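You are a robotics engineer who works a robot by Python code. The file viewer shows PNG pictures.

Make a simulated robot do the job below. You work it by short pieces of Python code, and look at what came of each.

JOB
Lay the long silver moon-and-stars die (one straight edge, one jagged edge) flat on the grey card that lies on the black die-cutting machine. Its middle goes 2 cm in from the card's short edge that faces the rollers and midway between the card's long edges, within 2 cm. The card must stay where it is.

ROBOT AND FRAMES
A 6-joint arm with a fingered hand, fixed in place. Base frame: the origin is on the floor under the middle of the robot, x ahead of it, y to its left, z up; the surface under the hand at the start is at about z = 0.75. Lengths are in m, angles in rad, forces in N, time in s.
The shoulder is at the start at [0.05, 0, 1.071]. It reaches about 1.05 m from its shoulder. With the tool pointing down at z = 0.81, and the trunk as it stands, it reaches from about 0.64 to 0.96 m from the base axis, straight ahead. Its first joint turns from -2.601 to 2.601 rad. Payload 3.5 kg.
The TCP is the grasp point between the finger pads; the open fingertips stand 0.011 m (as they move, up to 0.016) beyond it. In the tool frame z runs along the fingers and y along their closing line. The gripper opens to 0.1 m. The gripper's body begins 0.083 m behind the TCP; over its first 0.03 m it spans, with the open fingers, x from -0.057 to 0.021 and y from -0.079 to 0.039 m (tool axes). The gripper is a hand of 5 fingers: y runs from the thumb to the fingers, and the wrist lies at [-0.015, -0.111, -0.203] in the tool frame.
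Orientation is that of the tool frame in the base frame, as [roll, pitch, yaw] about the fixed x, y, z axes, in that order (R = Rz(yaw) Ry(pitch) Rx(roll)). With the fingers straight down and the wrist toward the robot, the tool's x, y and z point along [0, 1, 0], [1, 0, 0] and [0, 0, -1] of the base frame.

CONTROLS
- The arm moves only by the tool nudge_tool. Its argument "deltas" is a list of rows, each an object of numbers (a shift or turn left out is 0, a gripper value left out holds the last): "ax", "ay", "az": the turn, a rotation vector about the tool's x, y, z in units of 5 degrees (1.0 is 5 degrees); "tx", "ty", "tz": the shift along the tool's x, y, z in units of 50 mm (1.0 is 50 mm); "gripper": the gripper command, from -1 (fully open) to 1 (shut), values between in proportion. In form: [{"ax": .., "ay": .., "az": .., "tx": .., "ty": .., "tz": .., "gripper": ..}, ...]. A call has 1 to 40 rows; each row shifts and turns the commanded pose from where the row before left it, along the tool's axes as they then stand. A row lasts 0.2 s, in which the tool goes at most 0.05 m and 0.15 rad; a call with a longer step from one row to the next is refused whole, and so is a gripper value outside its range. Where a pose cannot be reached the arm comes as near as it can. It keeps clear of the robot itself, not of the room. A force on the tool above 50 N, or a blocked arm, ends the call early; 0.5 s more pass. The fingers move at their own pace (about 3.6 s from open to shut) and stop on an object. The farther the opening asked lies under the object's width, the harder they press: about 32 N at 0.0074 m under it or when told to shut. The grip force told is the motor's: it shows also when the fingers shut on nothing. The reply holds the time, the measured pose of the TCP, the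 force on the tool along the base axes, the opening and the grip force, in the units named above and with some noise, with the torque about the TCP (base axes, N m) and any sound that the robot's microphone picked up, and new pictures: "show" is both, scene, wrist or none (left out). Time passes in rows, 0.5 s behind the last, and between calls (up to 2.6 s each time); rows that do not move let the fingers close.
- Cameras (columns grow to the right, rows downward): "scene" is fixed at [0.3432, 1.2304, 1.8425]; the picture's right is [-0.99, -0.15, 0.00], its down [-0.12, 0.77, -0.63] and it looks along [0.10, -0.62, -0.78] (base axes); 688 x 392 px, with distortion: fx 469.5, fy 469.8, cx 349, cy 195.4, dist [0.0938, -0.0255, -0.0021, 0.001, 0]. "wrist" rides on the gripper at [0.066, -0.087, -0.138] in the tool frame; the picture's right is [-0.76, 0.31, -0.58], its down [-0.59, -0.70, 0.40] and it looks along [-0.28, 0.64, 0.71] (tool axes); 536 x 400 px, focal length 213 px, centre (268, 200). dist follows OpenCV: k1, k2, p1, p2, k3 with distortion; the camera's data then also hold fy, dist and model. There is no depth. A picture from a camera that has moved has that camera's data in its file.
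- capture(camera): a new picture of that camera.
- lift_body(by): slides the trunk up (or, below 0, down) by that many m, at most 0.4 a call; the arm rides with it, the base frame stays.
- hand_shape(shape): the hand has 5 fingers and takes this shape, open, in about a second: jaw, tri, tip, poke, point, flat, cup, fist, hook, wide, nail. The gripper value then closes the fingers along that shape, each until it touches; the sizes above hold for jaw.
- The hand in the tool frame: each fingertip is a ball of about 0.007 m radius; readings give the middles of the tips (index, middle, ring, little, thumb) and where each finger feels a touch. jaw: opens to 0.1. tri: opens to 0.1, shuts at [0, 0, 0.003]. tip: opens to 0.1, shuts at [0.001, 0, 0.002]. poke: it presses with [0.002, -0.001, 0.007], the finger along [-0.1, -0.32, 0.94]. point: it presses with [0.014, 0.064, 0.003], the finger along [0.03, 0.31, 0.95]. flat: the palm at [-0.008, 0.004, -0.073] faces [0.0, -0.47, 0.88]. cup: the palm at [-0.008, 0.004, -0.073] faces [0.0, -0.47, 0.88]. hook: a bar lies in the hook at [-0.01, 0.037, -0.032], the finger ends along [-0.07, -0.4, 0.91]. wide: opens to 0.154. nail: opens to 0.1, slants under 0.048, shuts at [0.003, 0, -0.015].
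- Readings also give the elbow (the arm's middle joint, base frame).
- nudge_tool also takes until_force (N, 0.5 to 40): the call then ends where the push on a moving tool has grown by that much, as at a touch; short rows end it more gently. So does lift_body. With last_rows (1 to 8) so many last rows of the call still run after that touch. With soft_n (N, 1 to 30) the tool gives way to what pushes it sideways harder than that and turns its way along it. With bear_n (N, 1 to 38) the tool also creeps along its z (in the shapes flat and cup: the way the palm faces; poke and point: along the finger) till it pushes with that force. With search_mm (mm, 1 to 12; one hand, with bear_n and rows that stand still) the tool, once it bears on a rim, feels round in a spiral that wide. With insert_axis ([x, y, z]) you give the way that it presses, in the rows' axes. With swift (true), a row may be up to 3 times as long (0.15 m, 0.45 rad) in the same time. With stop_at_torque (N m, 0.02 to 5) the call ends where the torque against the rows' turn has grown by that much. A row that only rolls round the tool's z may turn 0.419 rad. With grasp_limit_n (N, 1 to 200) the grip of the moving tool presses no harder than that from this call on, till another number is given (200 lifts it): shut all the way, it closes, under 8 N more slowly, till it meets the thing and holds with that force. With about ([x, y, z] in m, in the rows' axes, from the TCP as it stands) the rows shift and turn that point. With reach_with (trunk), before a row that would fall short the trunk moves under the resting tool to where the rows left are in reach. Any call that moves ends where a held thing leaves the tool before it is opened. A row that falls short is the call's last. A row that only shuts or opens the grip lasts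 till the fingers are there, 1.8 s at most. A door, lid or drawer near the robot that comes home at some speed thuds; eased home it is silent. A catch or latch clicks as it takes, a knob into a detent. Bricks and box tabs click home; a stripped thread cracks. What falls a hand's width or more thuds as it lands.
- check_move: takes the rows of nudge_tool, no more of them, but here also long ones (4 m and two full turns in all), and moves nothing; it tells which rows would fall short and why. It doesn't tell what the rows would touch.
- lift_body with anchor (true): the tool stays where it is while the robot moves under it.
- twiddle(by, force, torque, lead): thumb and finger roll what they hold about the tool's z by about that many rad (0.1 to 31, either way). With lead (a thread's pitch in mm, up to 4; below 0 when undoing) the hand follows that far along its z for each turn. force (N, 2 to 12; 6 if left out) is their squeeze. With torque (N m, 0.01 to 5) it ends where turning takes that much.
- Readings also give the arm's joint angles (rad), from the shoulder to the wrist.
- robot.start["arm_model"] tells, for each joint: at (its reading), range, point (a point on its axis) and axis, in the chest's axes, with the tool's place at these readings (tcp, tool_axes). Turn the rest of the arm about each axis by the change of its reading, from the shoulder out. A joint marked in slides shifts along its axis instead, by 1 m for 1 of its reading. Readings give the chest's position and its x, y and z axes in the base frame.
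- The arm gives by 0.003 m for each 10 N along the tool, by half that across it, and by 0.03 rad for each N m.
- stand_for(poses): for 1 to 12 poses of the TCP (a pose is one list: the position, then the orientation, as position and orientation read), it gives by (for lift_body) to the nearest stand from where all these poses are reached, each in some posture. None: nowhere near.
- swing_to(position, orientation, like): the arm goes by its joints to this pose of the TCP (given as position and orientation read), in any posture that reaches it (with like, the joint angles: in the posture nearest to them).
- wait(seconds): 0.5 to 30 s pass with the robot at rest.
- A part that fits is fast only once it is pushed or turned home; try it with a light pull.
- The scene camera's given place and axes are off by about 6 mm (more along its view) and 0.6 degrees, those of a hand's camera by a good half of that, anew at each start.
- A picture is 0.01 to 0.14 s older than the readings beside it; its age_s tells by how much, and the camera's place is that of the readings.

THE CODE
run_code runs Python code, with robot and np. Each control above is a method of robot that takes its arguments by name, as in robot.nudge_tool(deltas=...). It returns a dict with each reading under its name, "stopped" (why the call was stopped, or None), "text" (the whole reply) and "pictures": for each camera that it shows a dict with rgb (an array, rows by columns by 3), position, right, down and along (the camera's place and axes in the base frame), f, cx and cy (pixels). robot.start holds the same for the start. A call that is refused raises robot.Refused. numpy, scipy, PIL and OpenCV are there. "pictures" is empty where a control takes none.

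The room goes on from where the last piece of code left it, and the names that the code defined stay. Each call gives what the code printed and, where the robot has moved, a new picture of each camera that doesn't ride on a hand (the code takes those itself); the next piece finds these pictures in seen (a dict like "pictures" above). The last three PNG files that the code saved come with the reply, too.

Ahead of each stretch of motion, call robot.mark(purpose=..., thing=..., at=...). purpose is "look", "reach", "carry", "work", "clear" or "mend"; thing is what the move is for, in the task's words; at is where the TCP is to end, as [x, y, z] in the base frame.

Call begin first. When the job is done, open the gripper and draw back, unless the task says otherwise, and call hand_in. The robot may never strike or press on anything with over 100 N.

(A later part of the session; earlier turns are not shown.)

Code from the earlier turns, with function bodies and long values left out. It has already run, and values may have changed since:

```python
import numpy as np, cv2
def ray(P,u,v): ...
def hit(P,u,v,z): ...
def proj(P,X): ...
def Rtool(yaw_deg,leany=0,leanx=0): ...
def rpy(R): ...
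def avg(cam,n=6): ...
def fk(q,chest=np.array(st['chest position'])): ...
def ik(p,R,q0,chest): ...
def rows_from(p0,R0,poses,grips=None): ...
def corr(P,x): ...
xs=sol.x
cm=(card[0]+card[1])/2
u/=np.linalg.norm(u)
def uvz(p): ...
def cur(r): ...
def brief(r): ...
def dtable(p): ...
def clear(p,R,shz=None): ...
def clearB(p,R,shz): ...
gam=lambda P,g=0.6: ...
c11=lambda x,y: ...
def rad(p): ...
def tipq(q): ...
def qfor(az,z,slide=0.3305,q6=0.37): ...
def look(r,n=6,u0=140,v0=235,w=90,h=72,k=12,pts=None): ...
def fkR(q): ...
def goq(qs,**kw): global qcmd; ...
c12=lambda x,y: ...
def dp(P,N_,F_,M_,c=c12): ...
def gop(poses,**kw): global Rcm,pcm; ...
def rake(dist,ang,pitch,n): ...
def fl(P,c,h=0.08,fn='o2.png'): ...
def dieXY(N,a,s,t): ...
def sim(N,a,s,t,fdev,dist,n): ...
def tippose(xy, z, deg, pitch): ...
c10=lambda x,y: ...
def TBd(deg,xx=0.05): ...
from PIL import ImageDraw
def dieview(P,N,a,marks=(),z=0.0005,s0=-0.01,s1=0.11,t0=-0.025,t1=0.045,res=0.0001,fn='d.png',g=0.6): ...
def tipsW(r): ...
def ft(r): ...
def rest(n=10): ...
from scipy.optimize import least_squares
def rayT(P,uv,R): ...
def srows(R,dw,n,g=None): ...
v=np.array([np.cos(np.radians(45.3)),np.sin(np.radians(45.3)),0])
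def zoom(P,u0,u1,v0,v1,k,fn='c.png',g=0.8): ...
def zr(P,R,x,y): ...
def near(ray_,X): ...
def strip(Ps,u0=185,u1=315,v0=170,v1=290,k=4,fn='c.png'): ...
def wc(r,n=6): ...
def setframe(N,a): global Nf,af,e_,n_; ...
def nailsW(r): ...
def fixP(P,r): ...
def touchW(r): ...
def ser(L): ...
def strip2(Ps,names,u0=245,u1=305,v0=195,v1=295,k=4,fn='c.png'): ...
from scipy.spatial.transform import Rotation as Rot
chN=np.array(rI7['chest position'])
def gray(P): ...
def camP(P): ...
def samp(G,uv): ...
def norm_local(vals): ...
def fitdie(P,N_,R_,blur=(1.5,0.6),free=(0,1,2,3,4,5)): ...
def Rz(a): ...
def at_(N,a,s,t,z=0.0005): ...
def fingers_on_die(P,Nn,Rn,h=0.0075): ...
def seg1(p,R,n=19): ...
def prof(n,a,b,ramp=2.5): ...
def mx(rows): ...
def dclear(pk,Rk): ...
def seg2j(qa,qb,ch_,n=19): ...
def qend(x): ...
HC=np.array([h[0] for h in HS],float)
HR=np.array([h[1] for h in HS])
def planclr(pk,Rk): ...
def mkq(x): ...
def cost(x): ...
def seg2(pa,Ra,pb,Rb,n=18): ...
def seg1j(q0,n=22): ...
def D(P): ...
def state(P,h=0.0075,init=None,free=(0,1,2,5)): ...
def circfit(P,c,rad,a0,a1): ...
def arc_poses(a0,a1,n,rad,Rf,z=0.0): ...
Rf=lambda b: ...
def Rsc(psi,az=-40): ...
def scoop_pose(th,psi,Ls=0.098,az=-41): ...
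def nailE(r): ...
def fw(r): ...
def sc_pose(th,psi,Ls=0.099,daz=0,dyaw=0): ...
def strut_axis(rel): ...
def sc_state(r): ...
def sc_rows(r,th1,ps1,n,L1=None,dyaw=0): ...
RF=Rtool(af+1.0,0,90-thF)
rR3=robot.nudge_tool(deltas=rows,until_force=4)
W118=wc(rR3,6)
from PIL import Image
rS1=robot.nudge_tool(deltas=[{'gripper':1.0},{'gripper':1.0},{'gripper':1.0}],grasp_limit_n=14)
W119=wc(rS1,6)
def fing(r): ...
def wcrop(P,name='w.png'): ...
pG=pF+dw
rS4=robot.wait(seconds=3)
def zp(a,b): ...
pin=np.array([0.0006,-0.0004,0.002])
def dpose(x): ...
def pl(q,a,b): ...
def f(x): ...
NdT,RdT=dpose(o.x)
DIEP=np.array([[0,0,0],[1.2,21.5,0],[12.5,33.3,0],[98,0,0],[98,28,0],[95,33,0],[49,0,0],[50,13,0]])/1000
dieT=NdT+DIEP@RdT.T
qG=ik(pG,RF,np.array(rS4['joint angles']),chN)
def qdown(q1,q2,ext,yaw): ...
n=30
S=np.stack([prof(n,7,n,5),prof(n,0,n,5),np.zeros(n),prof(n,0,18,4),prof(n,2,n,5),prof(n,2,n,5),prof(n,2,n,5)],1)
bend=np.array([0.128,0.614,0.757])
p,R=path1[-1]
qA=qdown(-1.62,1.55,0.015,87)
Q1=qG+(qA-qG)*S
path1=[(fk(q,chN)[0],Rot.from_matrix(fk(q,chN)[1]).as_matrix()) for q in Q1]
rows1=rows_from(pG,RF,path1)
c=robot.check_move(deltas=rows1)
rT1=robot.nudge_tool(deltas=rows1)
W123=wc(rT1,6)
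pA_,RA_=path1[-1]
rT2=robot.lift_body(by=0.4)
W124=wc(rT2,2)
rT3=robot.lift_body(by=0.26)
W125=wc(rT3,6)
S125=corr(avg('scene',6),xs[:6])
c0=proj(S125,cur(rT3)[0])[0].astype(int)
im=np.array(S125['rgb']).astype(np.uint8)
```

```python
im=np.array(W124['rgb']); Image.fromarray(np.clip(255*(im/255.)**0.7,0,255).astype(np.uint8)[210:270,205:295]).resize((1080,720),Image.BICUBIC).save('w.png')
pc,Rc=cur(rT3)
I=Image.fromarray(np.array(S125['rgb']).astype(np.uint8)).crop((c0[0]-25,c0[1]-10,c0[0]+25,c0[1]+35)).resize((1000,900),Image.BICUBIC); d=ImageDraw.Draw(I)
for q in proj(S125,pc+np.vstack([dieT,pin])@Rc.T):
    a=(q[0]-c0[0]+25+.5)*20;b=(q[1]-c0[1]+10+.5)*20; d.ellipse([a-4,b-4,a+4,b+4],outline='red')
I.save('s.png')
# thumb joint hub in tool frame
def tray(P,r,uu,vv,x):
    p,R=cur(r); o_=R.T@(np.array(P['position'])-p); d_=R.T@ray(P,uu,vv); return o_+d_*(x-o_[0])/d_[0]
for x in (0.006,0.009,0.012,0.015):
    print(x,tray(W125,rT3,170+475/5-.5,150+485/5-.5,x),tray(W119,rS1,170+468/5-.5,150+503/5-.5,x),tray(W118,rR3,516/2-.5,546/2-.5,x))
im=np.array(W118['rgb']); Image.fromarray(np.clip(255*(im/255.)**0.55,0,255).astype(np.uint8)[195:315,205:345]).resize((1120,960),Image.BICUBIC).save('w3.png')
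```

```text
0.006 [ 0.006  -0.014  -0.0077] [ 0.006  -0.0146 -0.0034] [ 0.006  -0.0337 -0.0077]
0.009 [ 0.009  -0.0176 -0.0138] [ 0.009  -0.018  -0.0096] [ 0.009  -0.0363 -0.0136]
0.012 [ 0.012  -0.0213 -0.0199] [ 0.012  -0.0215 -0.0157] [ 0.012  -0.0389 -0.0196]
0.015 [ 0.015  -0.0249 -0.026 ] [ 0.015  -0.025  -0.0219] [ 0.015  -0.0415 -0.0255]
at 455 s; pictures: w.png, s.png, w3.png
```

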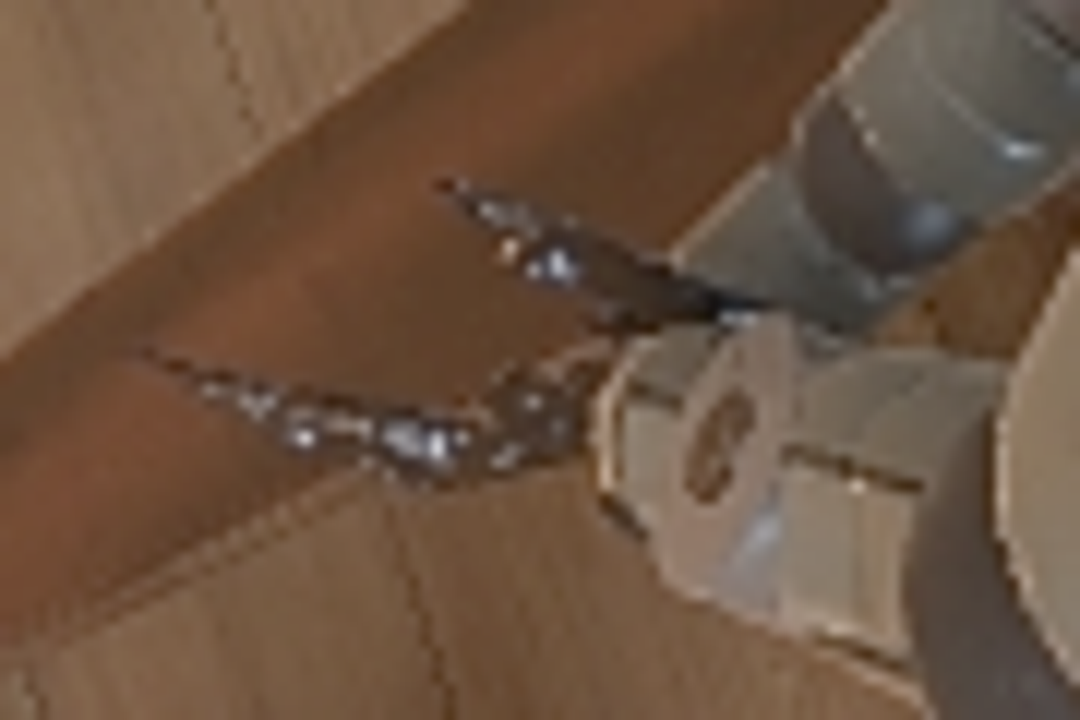

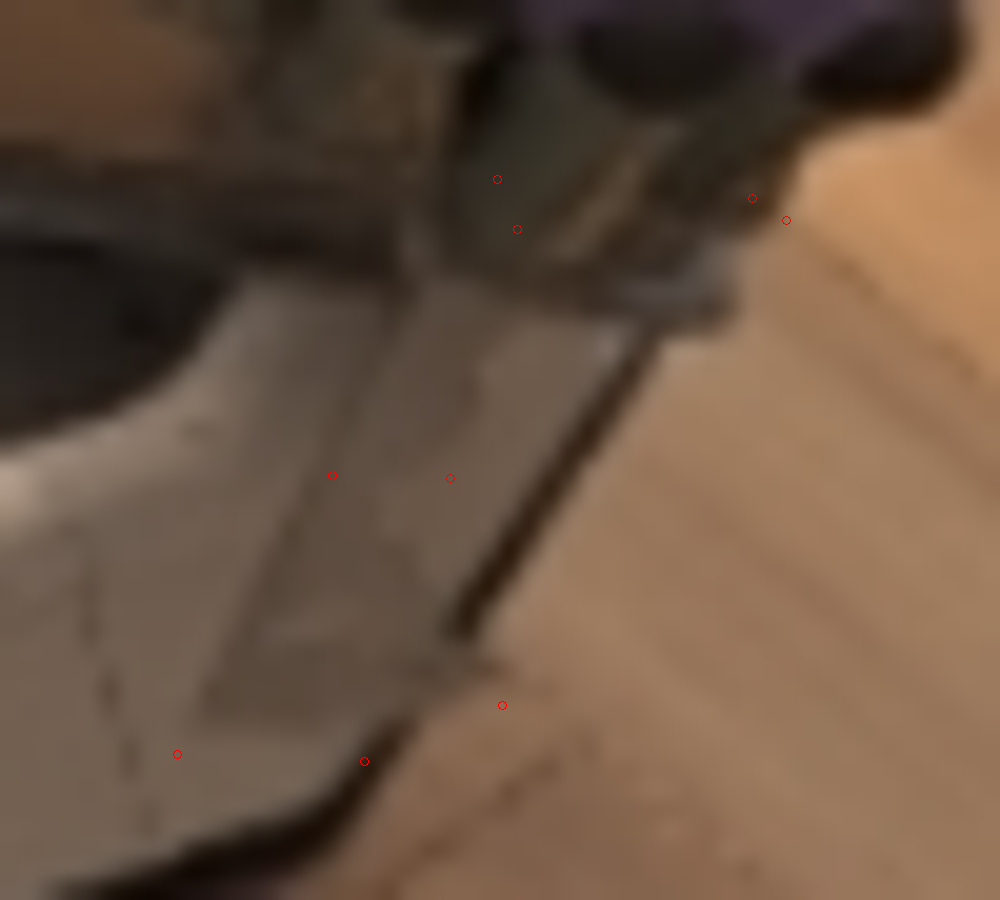

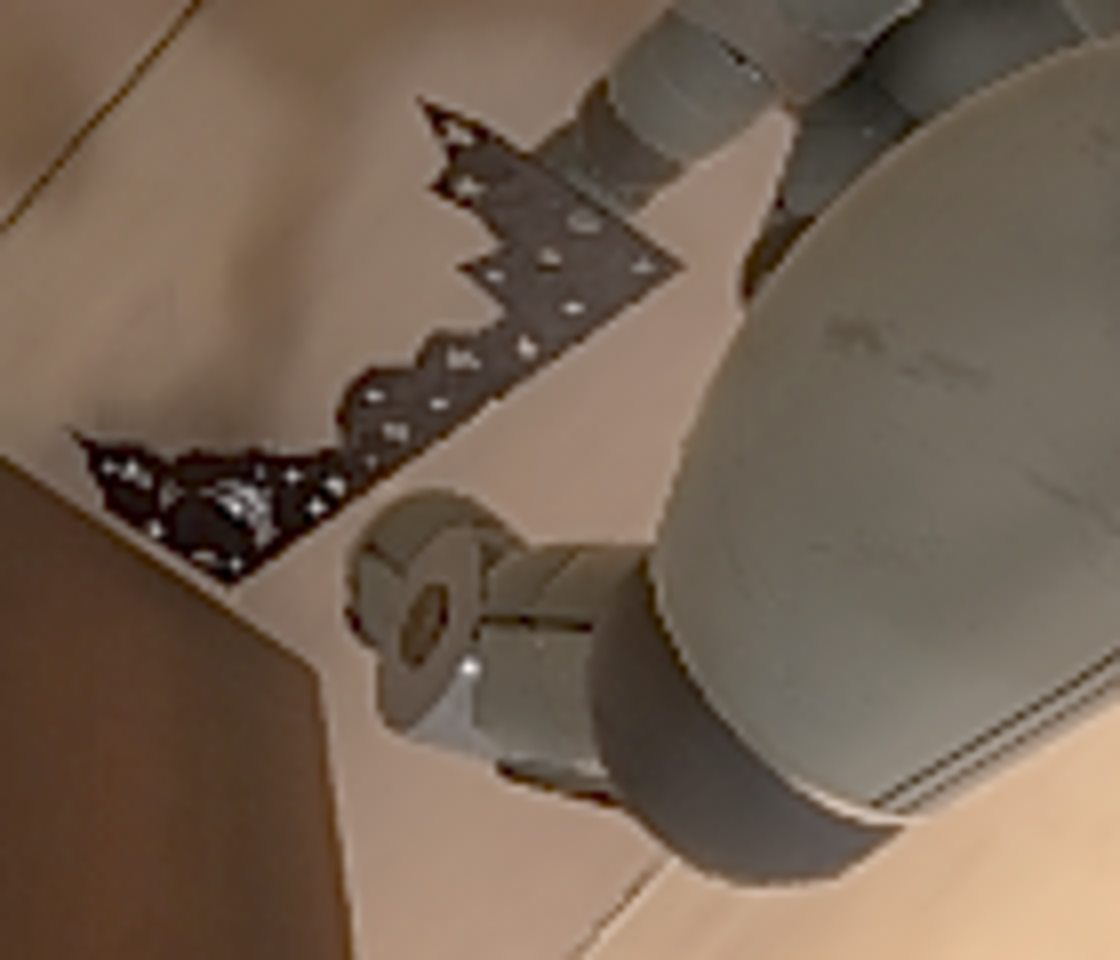

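```python
def fitheld(P,r,lobe,corner,ftip,fedge,sedge,x0=None):
    pc,Rc=cur(r)
    def f(x):
        Nd,Rd=dpose(x)
        pr=lambda s,t: proj(P,pc+Rc@(Nd+Rd@np.array([s,t,0])/1000))[0]
        return np.r_[pr(12.5,33.3)-zp(*lobe),pr(0,0)-zp(*corner),pl(zp(*sedge),pr(0,0),pr(98,0)),pl(zp(*fedge),pr(98,0),pr(97,33)),0.6*(pr(97,33)-zp(*ftip)),(x[3]-.088)/.008,(x[4]-.012)/.008,x[5]/0.001]
    o=least_squares(f,[-.2,-.1,-.2,.088,.012,0]); print(np.degrees(o.x[:3]),o.x[3:]*1000,o.fun.round(2)); return dpose(o.x)
pin=np.array([0.0015,-0.0004,0.0018])
NdT,RdT=fitheld(W124,rT2,(130,348),(418,492),(433,180),(680,272),(590,455)); dieT=NdT+DIEP@RdT.T; print(dieT)
print(u,v,cm)
u3=np.r_[u[:2],0]; v3=np.r_[v[:2],0]; z3=np.array([0,0,1.]); cm3=np.r_[cm[:2],0.8105]
def cw(du,dv,dz): return cm3+u3*du+v3*dv+z3*dz
def cc(X): return (np.array(X)-cm3)@np.array([u3,v3,z3]).T
def dieW(th):
    th=np.radians(th); s=-v3*np.cos(th)+z3*np.sin(th); t=-u3; return np.stack([s,t,np.cross(s,t)],1)
def place(th,h,du=-0.006,dv=0.049):
    R=Rot.from_matrix(dieW(th)@RdT.T).as_matrix(); return cw(du,dv,h)-R@NdT,R
def dmach(X):
    c=cc(X)
    def box(lo,hi): return np.linalg.norm(np.maximum(0,np.maximum(np.array(lo)-c,c-np.array(hi))))
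    return min(box([.045,-.125,-.06],[.13,.125,.06]),box([.065,-.11,0],[.11,.11,.115]),box([.05,-.24,-.06],[.14,-.1,.08])),box([-.17,-.085,-.06],[.05,.085,0])
chP=np.array(rT3['chest position'])
pP,RP=place(35,0.03); print(pP,cc(pP),RP)
qP=ik(pP,RP,np.array([-.7,1.1,0,.05,0,0,0.1]),chP); print(qP)
print(cc(pP+HC@RP.T)); print([np.round(np.array(dmach(x))-rr,3) for x,rr in zip(pP+HC@RP.T,HR)])
pB_=pA_+[0,0,0.66]
qB=ik(pB_,RA_,qA,chP); print(qB)
n=26
S2=np.stack([prof(n,0,n-3,5),prof(n,3,n,6),np.zeros(n),prof(n,3,n,5),prof(n,0,n-3,5),prof(n,1,n-2,5),prof(n,0,n-3,5)],1)
Q2=qB+(qP-qB)*S2
path2=[(fk(q,chP)[0],Rot.from_matrix(fk(q,chP)[1]).as_matrix()) for q in Q2]
for p,R in path2:
    dW=p+dieT@R.T; H=p+HC@R.T
    print(p.round(3),'table %.3f %.3f'%(clear(p,R),min(dtable(x) for x in dW)),'mach hand',np.min([np.array(dmach(x))-rr for x,rr in zip(H,HR)],0).round(3),'die',np.min([dmach(x) for x in dW],0).round(3))
rows2=rows_from(pB_,RA_,path2); print(mx(rows2)); print(robot.check_move(deltas=rows2)['text'])
Image.fromarray(np.clip(255*(np.array(S125['rgb'])/255.)**0.7,0,255).astype(np.uint8)).crop((225,115,385,275)).resize((960,960),Image.BICUBIC).save('s.png')
```

```text
[-11.4538  -5.6264  -9.2845] [90.1369  4.8004 -0.237 ] [ 0.23  0.27 -0.08  0.14  0.62  0.28  0.41 -0.34  0.27 -0.9  -0.24]
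[[-0.0105  0.0186  0.0892]
 [ 0.0107  0.0151  0.0905]
 [ 0.0232  0.011   0.0808]
 [-0.0026 -0.0015 -0.0064]
 [ 0.0249 -0.0057 -0.0032]
 [ 0.0295 -0.0059  0.0003]
 [-0.0066  0.0085  0.0414]
 [ 0.0063  0.0064  0.0419]]
[ 0.7111 -0.7031  0.    ] [0.7034 0.7108 0.    ] [0.584  0.4424 0.8113]
[0.5595 0.4305 0.8937] [-0.0091 -0.0257  0.0832] [[-0.6765  0.6151  0.4051]
 [ 0.7128  0.4084  0.5702]
 [ 0.1853  0.6745 -0.7147]]
[-0.6066  1.1494  0.      0.0137 -0.6346  0.3093  0.7698]
[[-0.0064 -0.0092  0.0945]
 [-0.0124 -0.0381  0.0675]
 [-0.0113 -0.0612  0.0772]
 [-0.0077 -0.0243  0.1333]
 [ 0.017  -0.0326  0.1144]
 [ 0.0419 -0.0439  0.1135]
 [ 0.0136 -0.0745  0.1304]
 [ 0.013  -0.1203  0.1352]
 [ 0.0123 -0.1732  0.1402]
 [-0.0706 -0.1866  0.1404]
 [ 0.0119 -0.2465  0.1506]]
[array([0.052, 0.085]), array([0.047, 0.057]), array([0.045, 0.063]), array([0.063, 0.121]), array([0.032, 0.098]), array([0.009, 0.1  ]), array([0.009, 0.085]), array([0.01 , 0.093]), array([0.029, 0.124]), array([0.11 , 0.148]), array([0.02 , 0.161])]
[-1.6216  1.5524  0.      0.0134 -0.0777 -0.9114  0.1308]
[0.019 0.606 0.951] table 0.209 0.142 mach hand [0.502 0.388] die [0.569 0.396]
[0.03  0.608 0.952] table 0.205 0.137 mach hand [0.496 0.378] die [0.562 0.386]
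[0.05  0.613 0.954] table 0.202 0.129 mach hand [0.486 0.364] die [0.551 0.369]
[0.077 0.619 0.957] table 0.199 0.123 mach hand [0.471 0.345] die [0.536 0.346]
[0.112 0.625 0.96 ] table 0.198 0.122 mach hand [0.451 0.32 ] die [0.515 0.317]
[0.152 0.63  0.963] table 0.195 0.125 mach hand [0.428 0.295] die [0.489 0.287]
[0.191 0.632 0.965] table 0.195 0.129 mach hand [0.403 0.271] die [0.462 0.259]
[0.23  0.631 0.964] table 0.194 0.130 mach hand [0.377 0.248] die [0.434 0.231]
[0.267 0.626 0.962] table 0.191 0.130 mach hand [0.35  0.219] die [0.403 0.202]
[0.304 0.619 0.958] table 0.186 0.128 mach hand [0.322 0.192] die [0.371 0.172]
[0.339 0.609 0.955] table 0.182 0.127 mach hand [0.294 0.168] die [0.338 0.141]
[0.372 0.597 0.951] table 0.178 0.126 mach hand [0.266 0.145] die [0.305 0.113]
[0.404 0.583 0.948] table 0.174 0.126 mach hand [0.236 0.126] die [0.271 0.088]
[0.434 0.567 0.945] table 0.170 0.125 mach hand [0.205 0.113] die [0.237 0.07 ]
[0.462 0.549 0.942] table 0.166 0.124 mach hand [0.172 0.107] die [0.204 0.065]
[0.488 0.53  0.938] table 0.162 0.123 mach hand [0.14  0.103] die [0.171 0.064]
[0.511 0.51  0.935] table 0.158 0.122 mach hand [0.109 0.099] die [0.139 0.063]
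[0.533 0.488 0.931] table 0.154 0.121 mach hand [0.079 0.095] die [0.108 0.062]
[0.549 0.468 0.927] table 0.150 0.120 mach hand [0.054 0.09 ] die [0.082 0.06 ]
[0.559 0.453 0.922] table 0.144 0.117 mach hand [0.035 0.085] die [0.065 0.057]
[0.564 0.442 0.916] table 0.138 0.112 mach hand [0.022 0.079] die [0.054 0.052]
[0.566 0.435 0.91 ] table 0.132 0.106 mach hand [0.013 0.073] die [0.048 0.047]
[0.564 0.432 0.904] table 0.126 0.101 mach hand [0.009 0.067] die [0.049 0.041]
[0.561 0.432 0.899] table 0.121 0.095 mach hand [0.009 0.062] die [0.051 0.036]
[0.56  0.431 0.895] table 0.117 0.091 mach hand [0.009 0.058] die [0.051 0.031]
[0.56  0.431 0.894] table 0.116 0.089 mach hand [0.009 0.057] die [0.051 0.03 ]
(np.float64(0.796488056642248), np.float64(0.08910040942452564))
every row is in reach
fingertips at the last pose, as now bent (base frame): [[0.562, 0.436, 0.894], [0.537, 0.393, 0.914], [0.542, 0.376, 0.913], [0.546, 0.366, 0.919], [0.558, 0.432, 0.886]]
at 455 s; pictures: scene, s.png
```

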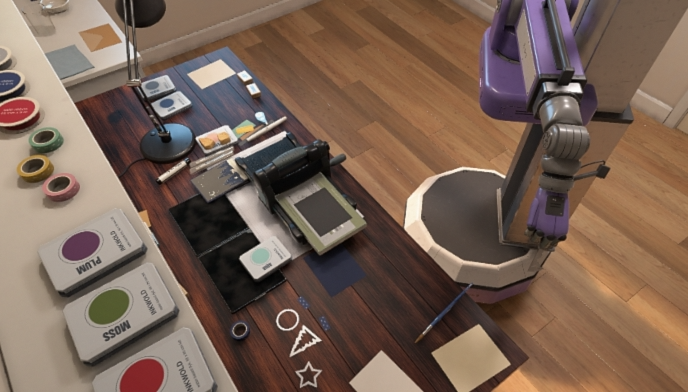

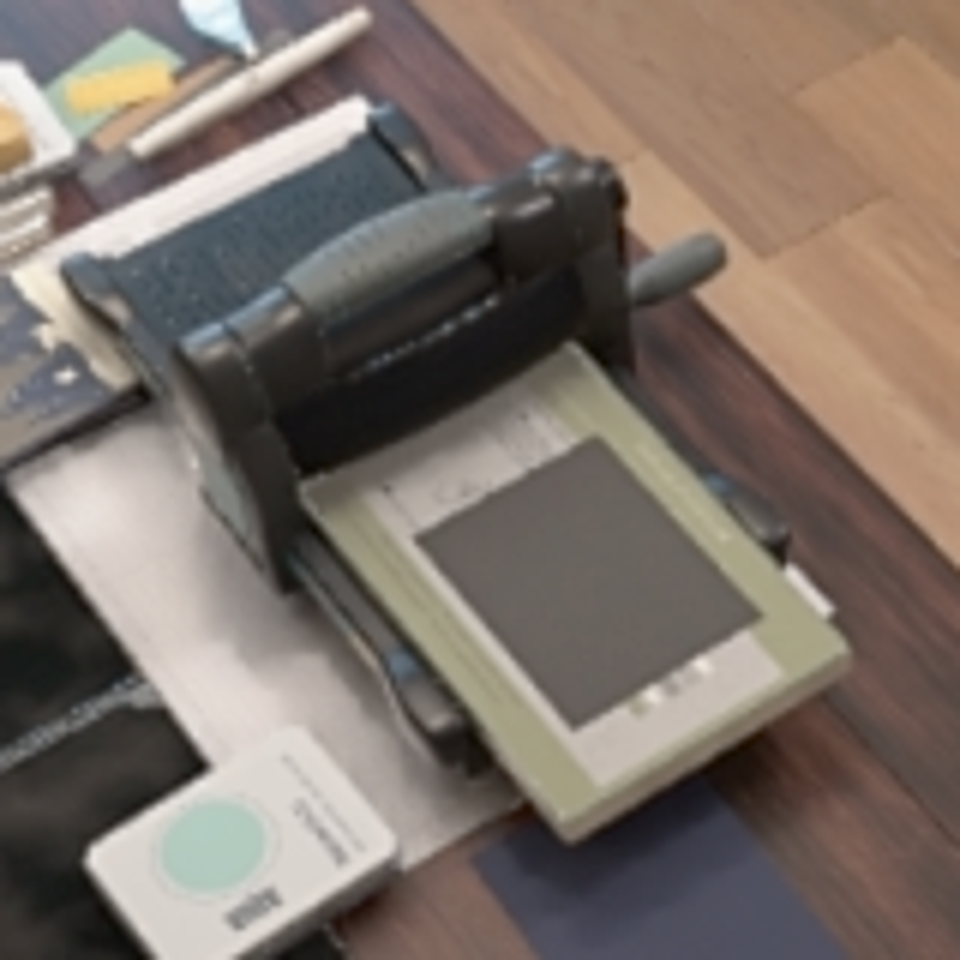

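```python
pP,RP=place(35,0.028,du=-0.035)
qP=ik(pP,RP,qP,chP); print(qP)
n=24
S2=np.stack([prof(n,0,n,6),prof(n,3,n,6),np.zeros(n),prof(n,3,n,5),prof(n,0,n-3,5),prof(n,1,n-2,5),prof(n,0,n-3,5)],1)
Q2=qB+(qP-qB)*S2
path2=[(fk(q,chP)[0],Rot.from_matrix(fk(q,chP)[1]).as_matrix()) for q in Q2]
print(np.min([np.array(dmach(x))-rr for p,R in path2 for x,rr in zip(p+HC@R.T,HR)],0),np.min([dmach(x) for p,R in path2 for x in p+dieT@R.T],0))
rows2=rows_from(pB_,RA_,path2); print(mx(rows2)); c=robot.check_move(deltas=rows2); assert 'every row' in c['text'],c['text']
robot.mark(purpose='carry',thing='long silver moon-and-stars die',at=[float(x) for x in place(35,0.003,du=-0.009)[0]])
rU1=robot.nudge_tool(deltas=rows2); print(rU1['text']); print(pP,rpy(RP))
W126=wc(rU1,6); S126=corr(avg('scene',6),xs[:6])
def g8(P,g=0.7): return np.clip(255*(np.array(P['rgb'])/255.)**g,0,255).astype(np.uint8)
Image.fromarray(g8(W126)).resize((1072,800),Image.BICUBIC).save('w.png')
Image.fromarray(g8(S126)).crop((255,105,415,265)).resize((960,960),Image.BICUBIC).save('s.png')
Image.fromarray(g8(W126)[210:270,205:295]).resize((1080,720),Image.BICUBIC).save('w2.png')
```

```text
[-0.6706  1.142   0.      0.0105 -0.432   0.2859  0.5854]
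[0.0362 0.0545] [0.08  0.028]
(np.float64(0.7253029780359291), np.float64(0.08418081781025245))
t: 460.4
position: [0.5382, 0.4517, 0.8905]
orientation: [2.383, -0.182, 2.333]
ft_force: [0.2, 0.4, 0.0]
wrist_torque: [-0.01, -0.01, 0.04]
gripper_width: 0.0
finger_force: 13.9
shape: tip
fingertips: [[0.0013, 0.0041, 0.0009], [-0.0073, -0.0156, -0.048], [-0.0231, -0.0204, -0.0553], [-0.0323, -0.0162, -0.063], [0.0014, -0.0051, 0.0022]]
touch: [[0.0019, 0.0006, 0.0021], -, -, -, [0.0023, -0.0005, 0.0026]]
joint angles: [-0.677, 1.14, 0.0, 0.01, -0.405, 0.291, 0.559]
elbow: [0.328, 0.223, 0.9997]
joints allow a turn about the tool's z of: [0.0, -2.967]
trunk travel left (down, up): [-0.66, 0.05]
chest position: [0.0015, 0.0017, 1.1608]
chest axes: [[1.0, 0.0, -0.0003], [0.0, 1.0, -0.0014], [0.0003, 0.0014, 1.0]]
[0.5389 0.4509 0.8917] [2.385127849686346, -0.18641484157353005, 2.330049383996961]
at 460 s; pictures: scene, w.png, s.png, w2.png
```

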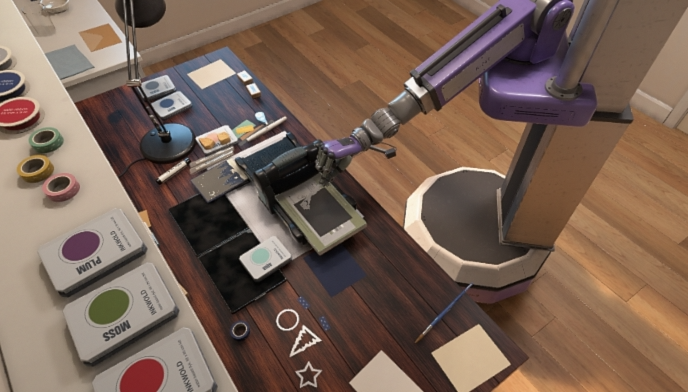

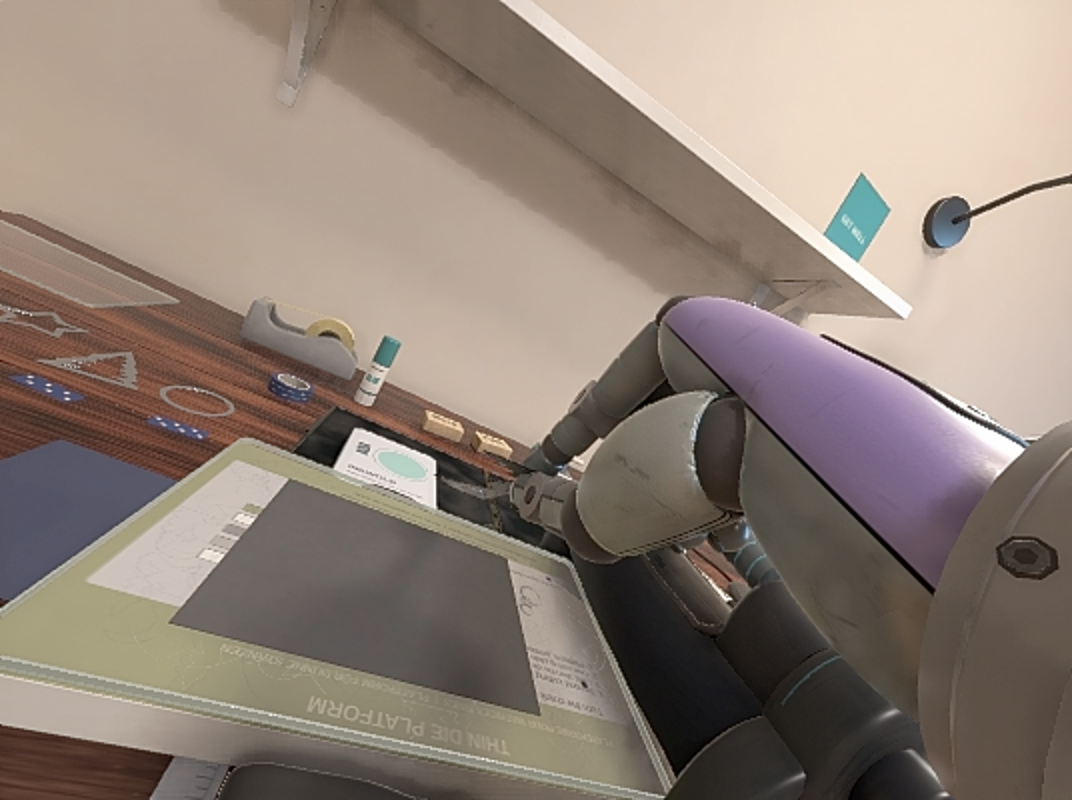

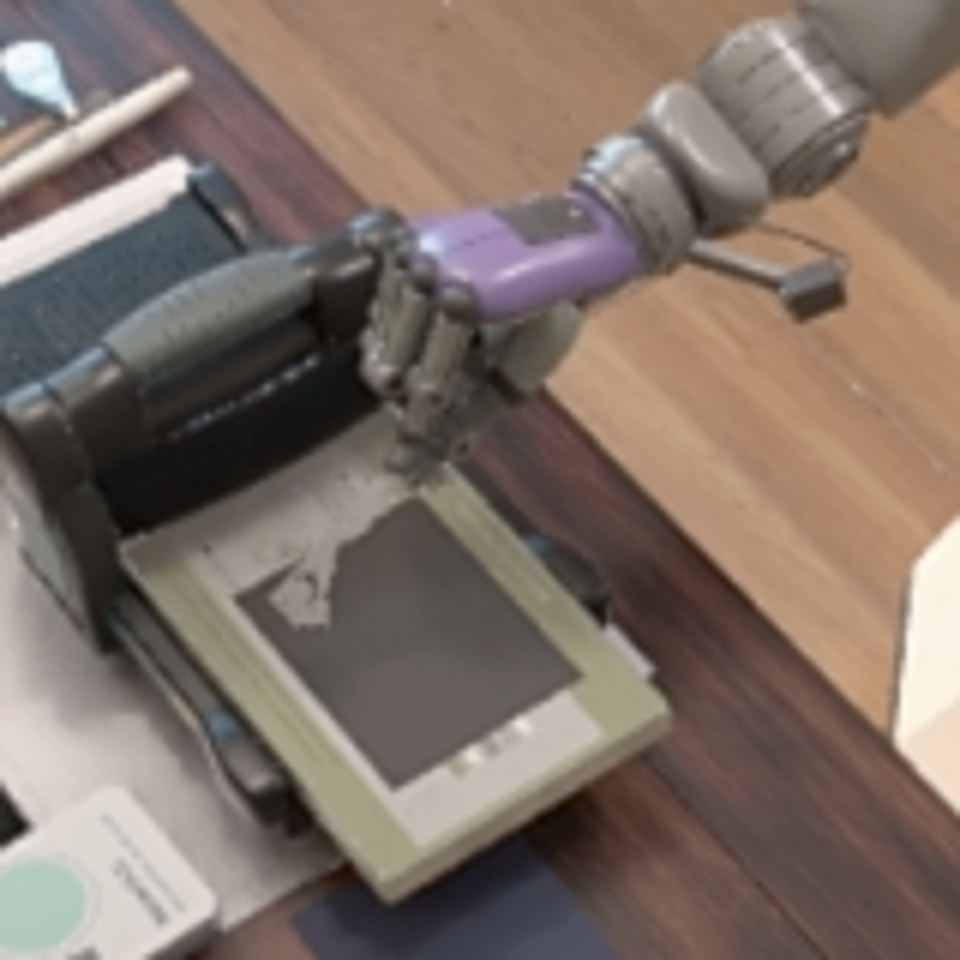

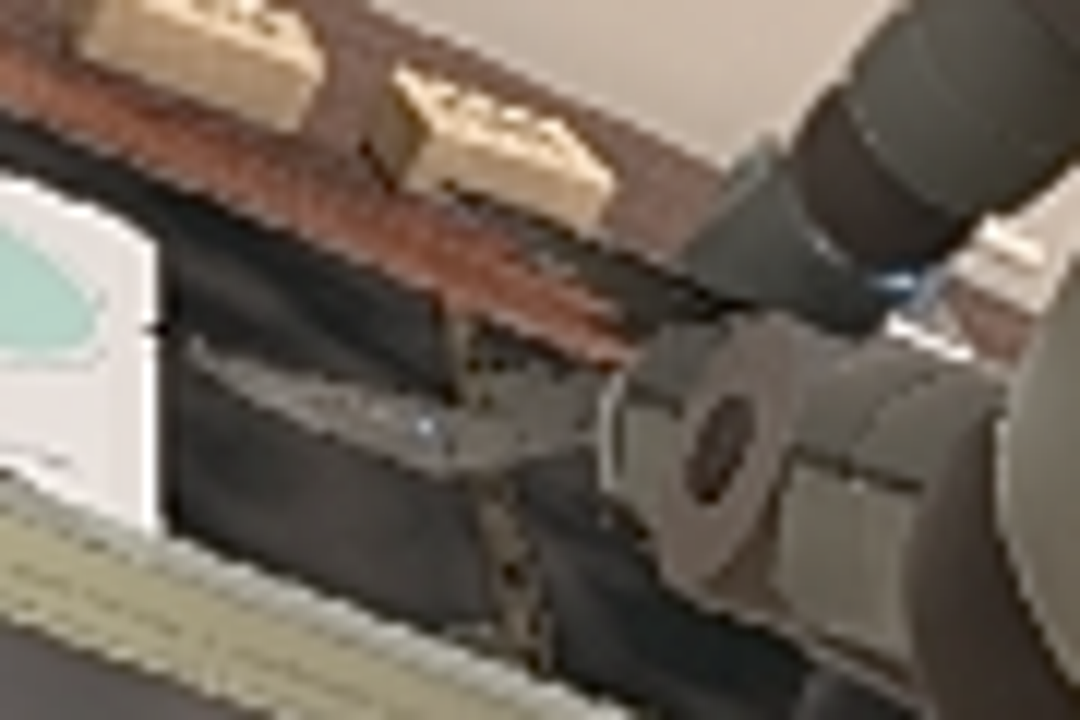

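```python
cw2=np.array([(508,560),(540,714),(171,622),(288,479)])/2-0.25
cs2=np.array([(235,596),(417,494),(584,675),(391,791)])/6-0.42+[255,105]
def tri(Pa,a,Pb,b):
    o1=np.array(Pa['position']);d1=ray(Pa,*a);o2=np.array(Pb['position']);d2=ray(Pb,*b)
    t=np.linalg.lstsq(np.c_[d1,-d2],o2-o1,rcond=None)[0]; A=o1+d1*t[0];B=o2+d2*t[1]; return (A+B)/2,np.linalg.norm(A-B)
for a,b in zip(cw2,cs2):
    X,e=tri(W126,a,S126,b); print(cc(X),round(e,4),cc(hit(W126,*a,0.8105)),cc(hit(S126,*b,0.8105)))
Nd2,Rd2=fitheld(W126,rU1,(143,326),(443,474),(440,188),(680,275),(590,442))
pc,Rc=cur(rU1); dW=pc+(Nd2+DIEP@Rd2.T)@Rc.T; print(cc(dW))
I=Image.fromarray(g8(S126,0.8)).crop((285,170,345,220)).resize((1080,900),Image.BICUBIC); d=ImageDraw.Draw(I)
for q in proj(S126,dW):
    a=(q[0]-285+.5)*18;b=(q[1]-170+.5)*18; d.ellipse([a-4,b-4,a+4,b+4],outline='red')
I.save('s.png')
print(cc(W126['position']))
# machine's near side as seen from the wrist: rays in card coordinates
for nm,a in dict(cheek_front=(680,775),cheek_top=(765,718),cheek_top2=(805,775),post=(845,657),post_top=(905,712),post2=(778,580),plat=(668,795),plat2=(570,560)).items():
    d_=ray(W126,a[0]/2,a[1]/2)@np.array([u3,v3,z3]).T; o_=cc(W126['position'])
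    print(nm,[ (o_+d_*(dv-o_[1])/d_[1]).round(3).tolist() for dv in (-0.05,-0.08,-0.10)])
```

```text
[-0.0002  0.0497 -0.0003] 0.0003 [-0.0005  0.0491  0.    ] [-0.0002  0.0497  0.    ]
[-0.0001 -0.0517 -0.0008] 0.0012 [-0.0015 -0.0528  0.    ] [ 0.0001 -0.0515  0.    ]
[-0.1329 -0.0526  0.0005] 0.0033 [-0.1343 -0.0533  0.    ] [-0.131  -0.0523  0.    ]
[-0.1332  0.0516 -0.    ] 0.0044 [-0.135   0.0493  0.    ] [-0.1308  0.0521  0.    ]
[-13.5155  -5.8616  -9.5289] [86.0358  5.0041 -0.0849] [ 0.52  0.43 -0.43 -0.24  0.21  0.28  0.22 -0.44 -0.25 -0.87 -0.08]
[[-0.0352  0.0476  0.032 ]
 [-0.0567  0.0466  0.0325]
 [-0.0686  0.0371  0.0385]
 [-0.0359 -0.0348  0.0852]
 [-0.0639 -0.0347  0.0849]
 [-0.0689 -0.0322  0.0832]
 [-0.0356  0.0064  0.0586]
 [-0.0486  0.0056  0.059 ]]
[-0.1057 -0.1824  0.1297]
cheek_front [[0.086, -0.05, -0.016], [0.042, -0.08, 0.017], [0.013, -0.1, 0.039]]
cheek_top [[0.11, -0.05, 0.025], [0.061, -0.08, 0.049], [0.029, -0.1, 0.065]]
cheek_top2 [[0.159, -0.05, 0.001], [0.099, -0.08, 0.03], [0.059, -0.1, 0.049]]
post [[0.13, -0.05, 0.068], [0.077, -0.08, 0.082], [0.041, -0.1, 0.091]]
post_top [[0.193, -0.05, 0.052], [0.125, -0.08, 0.07], [0.08, -0.1, 0.081]]
post2 [[0.068, -0.05, 0.089], [0.028, -0.08, 0.098], [0.002, -0.1, 0.105]]
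plat [[0.087, -0.05, -0.029], [0.043, -0.08, 0.007], [0.014, -0.1, 0.031]]
plat2 [[-0.024, -0.05, 0.064], [-0.042, -0.08, 0.079], [-0.055, -0.1, 0.089]]
at 460 s; pictures: s.png
```

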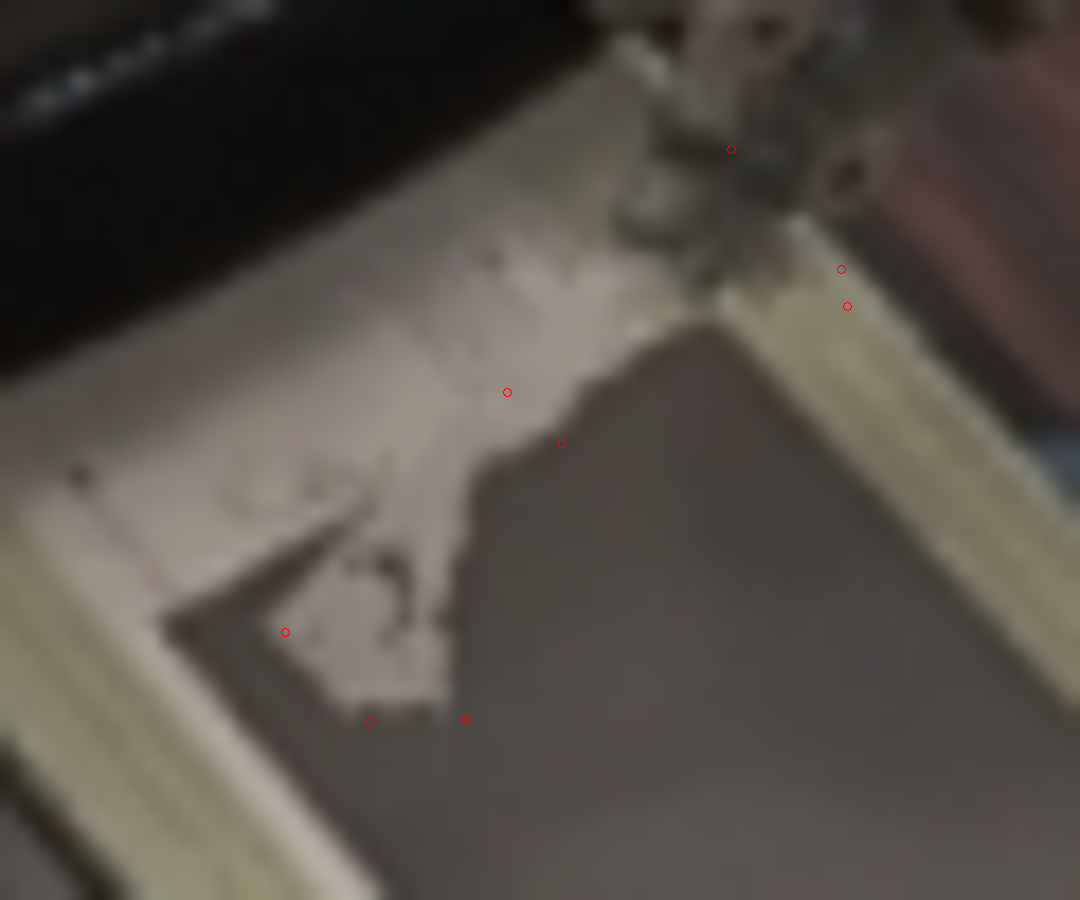

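```python
def zs(a,b): return np.array([285+a/18-.5,170+b/18-.5])
for a,b in [((443,474),(266,625)),((143,326),(447,720))]:
    X,e=tri(W126,zp(*a),S126,zs(*b)); print(cc(X),e,Rc.T@(X-pc))
def fitboth(P,Sx,r,lobe,corner,ftip,fedge,sedge,sc,sl,sm):
    pc,Rc=cur(r)
    def f(x):
        Nd,Rd=dpose(x)
        pr=lambda s,t,P=P,o=0: proj(P,pc+o+Rc@(Nd+Rd@np.array([s,t,0])/1000))[0]
        off=x[6:9]
        return np.r_[pr(12.5,33.3)-zp(*lobe),pr(0,0)-zp(*corner),pl(zp(*sedge),pr(0,0),pr(98,0)),pl(zp(*fedge),pr(98,0),pr(97,33)),0.6*(pr(97,33)-zp(*ftip)),pr(0,0,Sx,off)-zs(*sc),pr(12.5,33.3,Sx,off)-zs(*sl),pr(1.2,21.5,Sx,off)-zs(*sm),(x[3]-.088)/.008,(x[4]-.012)/.012,x[5]/0.001,off/0.004]
    o=least_squares(f,[-.2,-.1,-.2,.088,.012,0,0,0,0]); print(np.degrees(o.x[:3]),o.x[3:]*1000,o.fun.round(2)); return dpose(o.x)
Nd2,Rd2=fitboth(W126,S126,rU1,(143,326),(443,474),(440,188),(680,275),(590,442),(266,625),(447,720),(350,718))
dW=pc+(Nd2+DIEP@Rd2.T)@Rc.T; print(cc(dW))
# overlay of a grid on the machine's near cheek, in both cameras
def overlay(P,segs,box,k,name,g=0.55):
    I=Image.fromarray(g8(P,g)).crop(box).resize(((box[2]-box[0])*k,(box[3]-box[1])*k),Image.BICUBIC); d=ImageDraw.Draw(I)
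    for pts,col in segs:
        q=(proj(P,np.array([cw(*x) for x in pts]))-box[:2]+.5)*k; d.line([tuple(x) for x in q],fill=col)
    I.save(name)
prof_=lambda dv:[(0.045,dv,-0.03),(0.045,dv,0.02),(0.06,dv,0.05),(0.066,dv,0.09),(0.075,dv,0.11),(0.1,dv,0.11)]
segs=[(prof_(-0.08),'red'),(prof_(-0.1),'yellow'),(prof_(-0.04),'lime'),(prof_(0.08),'red'),(prof_(0.1),'yellow'),(prof_(0.04),'lime')]
overlay(W126,segs,(250,230,500,400),4,'w.png'); overlay(S125,segs,(240,125,360,235),8,'s.png')
```

```text
[-0.0334  0.0492  0.0319] 0.0018913809499764634 [-0.0122  0.0223  0.0855]
[-0.0681  0.0395  0.0383] 0.0019368690611976567 [0.0228 0.0146 0.0781]
[-13.5434  -5.9612  -9.3458] [86.8739  5.0977  0.0521  1.8579 -0.2536  0.6441] [ 0.64  0.41 -0.4  -0.22  0.22  0.37  0.11 -0.46  0.1   0.27  0.07 -0.2   0.13  0.07 -0.14 -0.58  0.05  0.46 -0.06  0.16]
[[-0.0349  0.0483  0.0317]
 [-0.0565  0.0474  0.0322]
 [-0.0684  0.038   0.0382]
 [-0.0358 -0.034   0.0848]
 [-0.0638 -0.0339  0.0846]
 [-0.0688 -0.0313  0.0829]
 [-0.0354  0.0072  0.0583]
 [-0.0484  0.0064  0.0587]]
at 460 s; pictures: w.png, s.png
```

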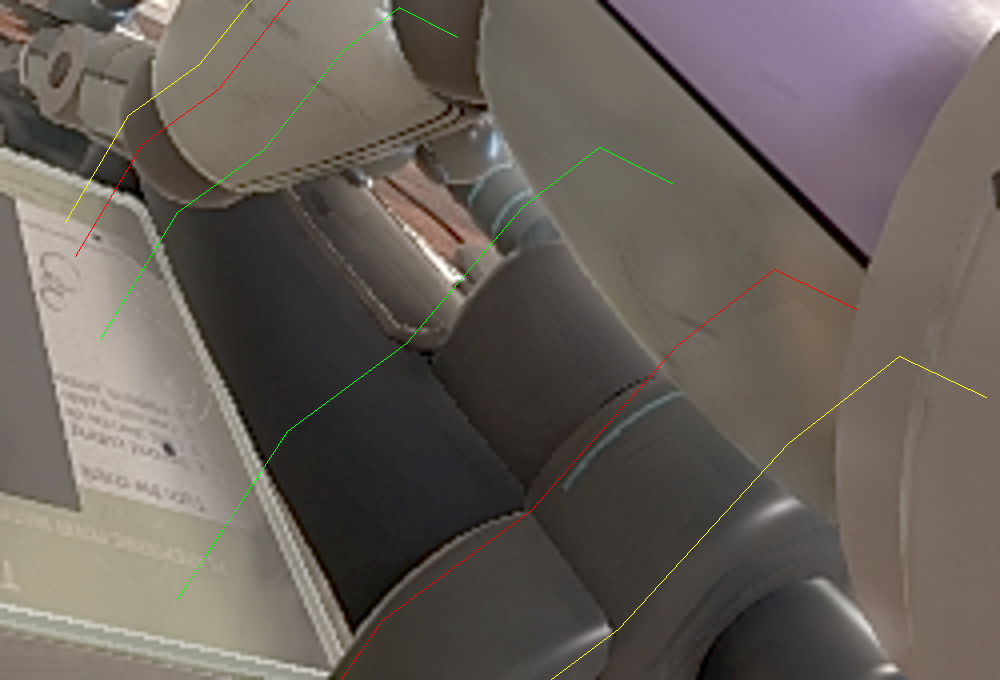

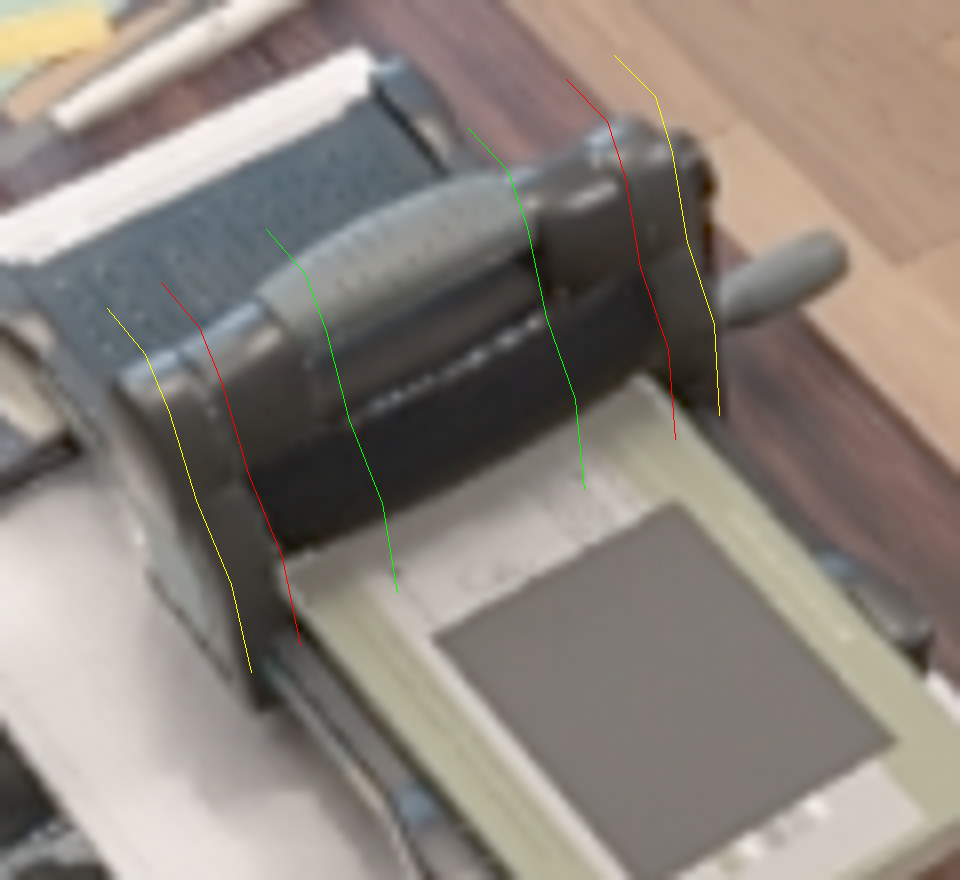

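```python
dw=u3*0.026+v3*0.001-z3*0.0295
pQ=pP+dw
robot.mark(purpose='carry',thing='long silver moon-and-stars die',at=[float(x) for x in pQ])
n=10
pa=[(pP+(u3*0.026+v3*0.001)*a-z3*0.0295*b,RP) for a,b in zip(prof(n,0,7,2),prof(n,0,n,3.5))]
rU2=robot.nudge_tool(deltas=rows_from(pP,RP,pa),until_force=4); print(rU2['text']); print(pQ)
W127=wc(rU2,6); S127=corr(avg('scene',6),xs[:6])
Image.fromarray(g8(W127)).crop((170,150,470,400)).resize((1200,1000),Image.BICUBIC).save('w.png')
Image.fromarray(g8(S127,0.8)).crop((285,170,345,220)).resize((1080,900),Image.BICUBIC).save('s.png')
Image.fromarray(g8(W127,.9)[210:270,205:295]).resize((1080,720),Image.BICUBIC).save('w2.png')
```

```text
t: 462.9
position: [0.5578, 0.4343, 0.8598]
orientation: [2.383, -0.182, 2.333]
ft_force: [0.4, 0.1, 0.3]
wrist_torque: [0.0, 0.01, 0.02]
gripper_width: 0.0
finger_force: 13.6
shape: tip
fingertips: [[0.0013, 0.0041, 0.0009], [-0.0073, -0.0156, -0.048], [-0.0231, -0.0204, -0.0553], [-0.0323, -0.0162, -0.063], [0.0014, -0.0051, 0.0022]]
touch: [[0.0015, -0.0005, 0.002], -, -, -, [0.002, 0.0004, 0.0013]]
joint angles: [-0.618, 1.091, 0.0, 0.028, -0.506, 0.358, 0.637]
elbow: [0.3466, 0.2113, 0.9737]
joints allow a turn about the tool's z of: [0.0, -2.967]
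trunk travel left (down, up): [-0.66, 0.05]
chest position: [0.0016, 0.0017, 1.1608]
chest axes: [[1.0, 0.0, -0.0003], [0.0, 1.0, -0.0014], [0.0003, 0.0014, 1.0]]
[0.5581 0.4334 0.8622]
at 463 s; pictures: scene, w.png, s.png, w2.png
```

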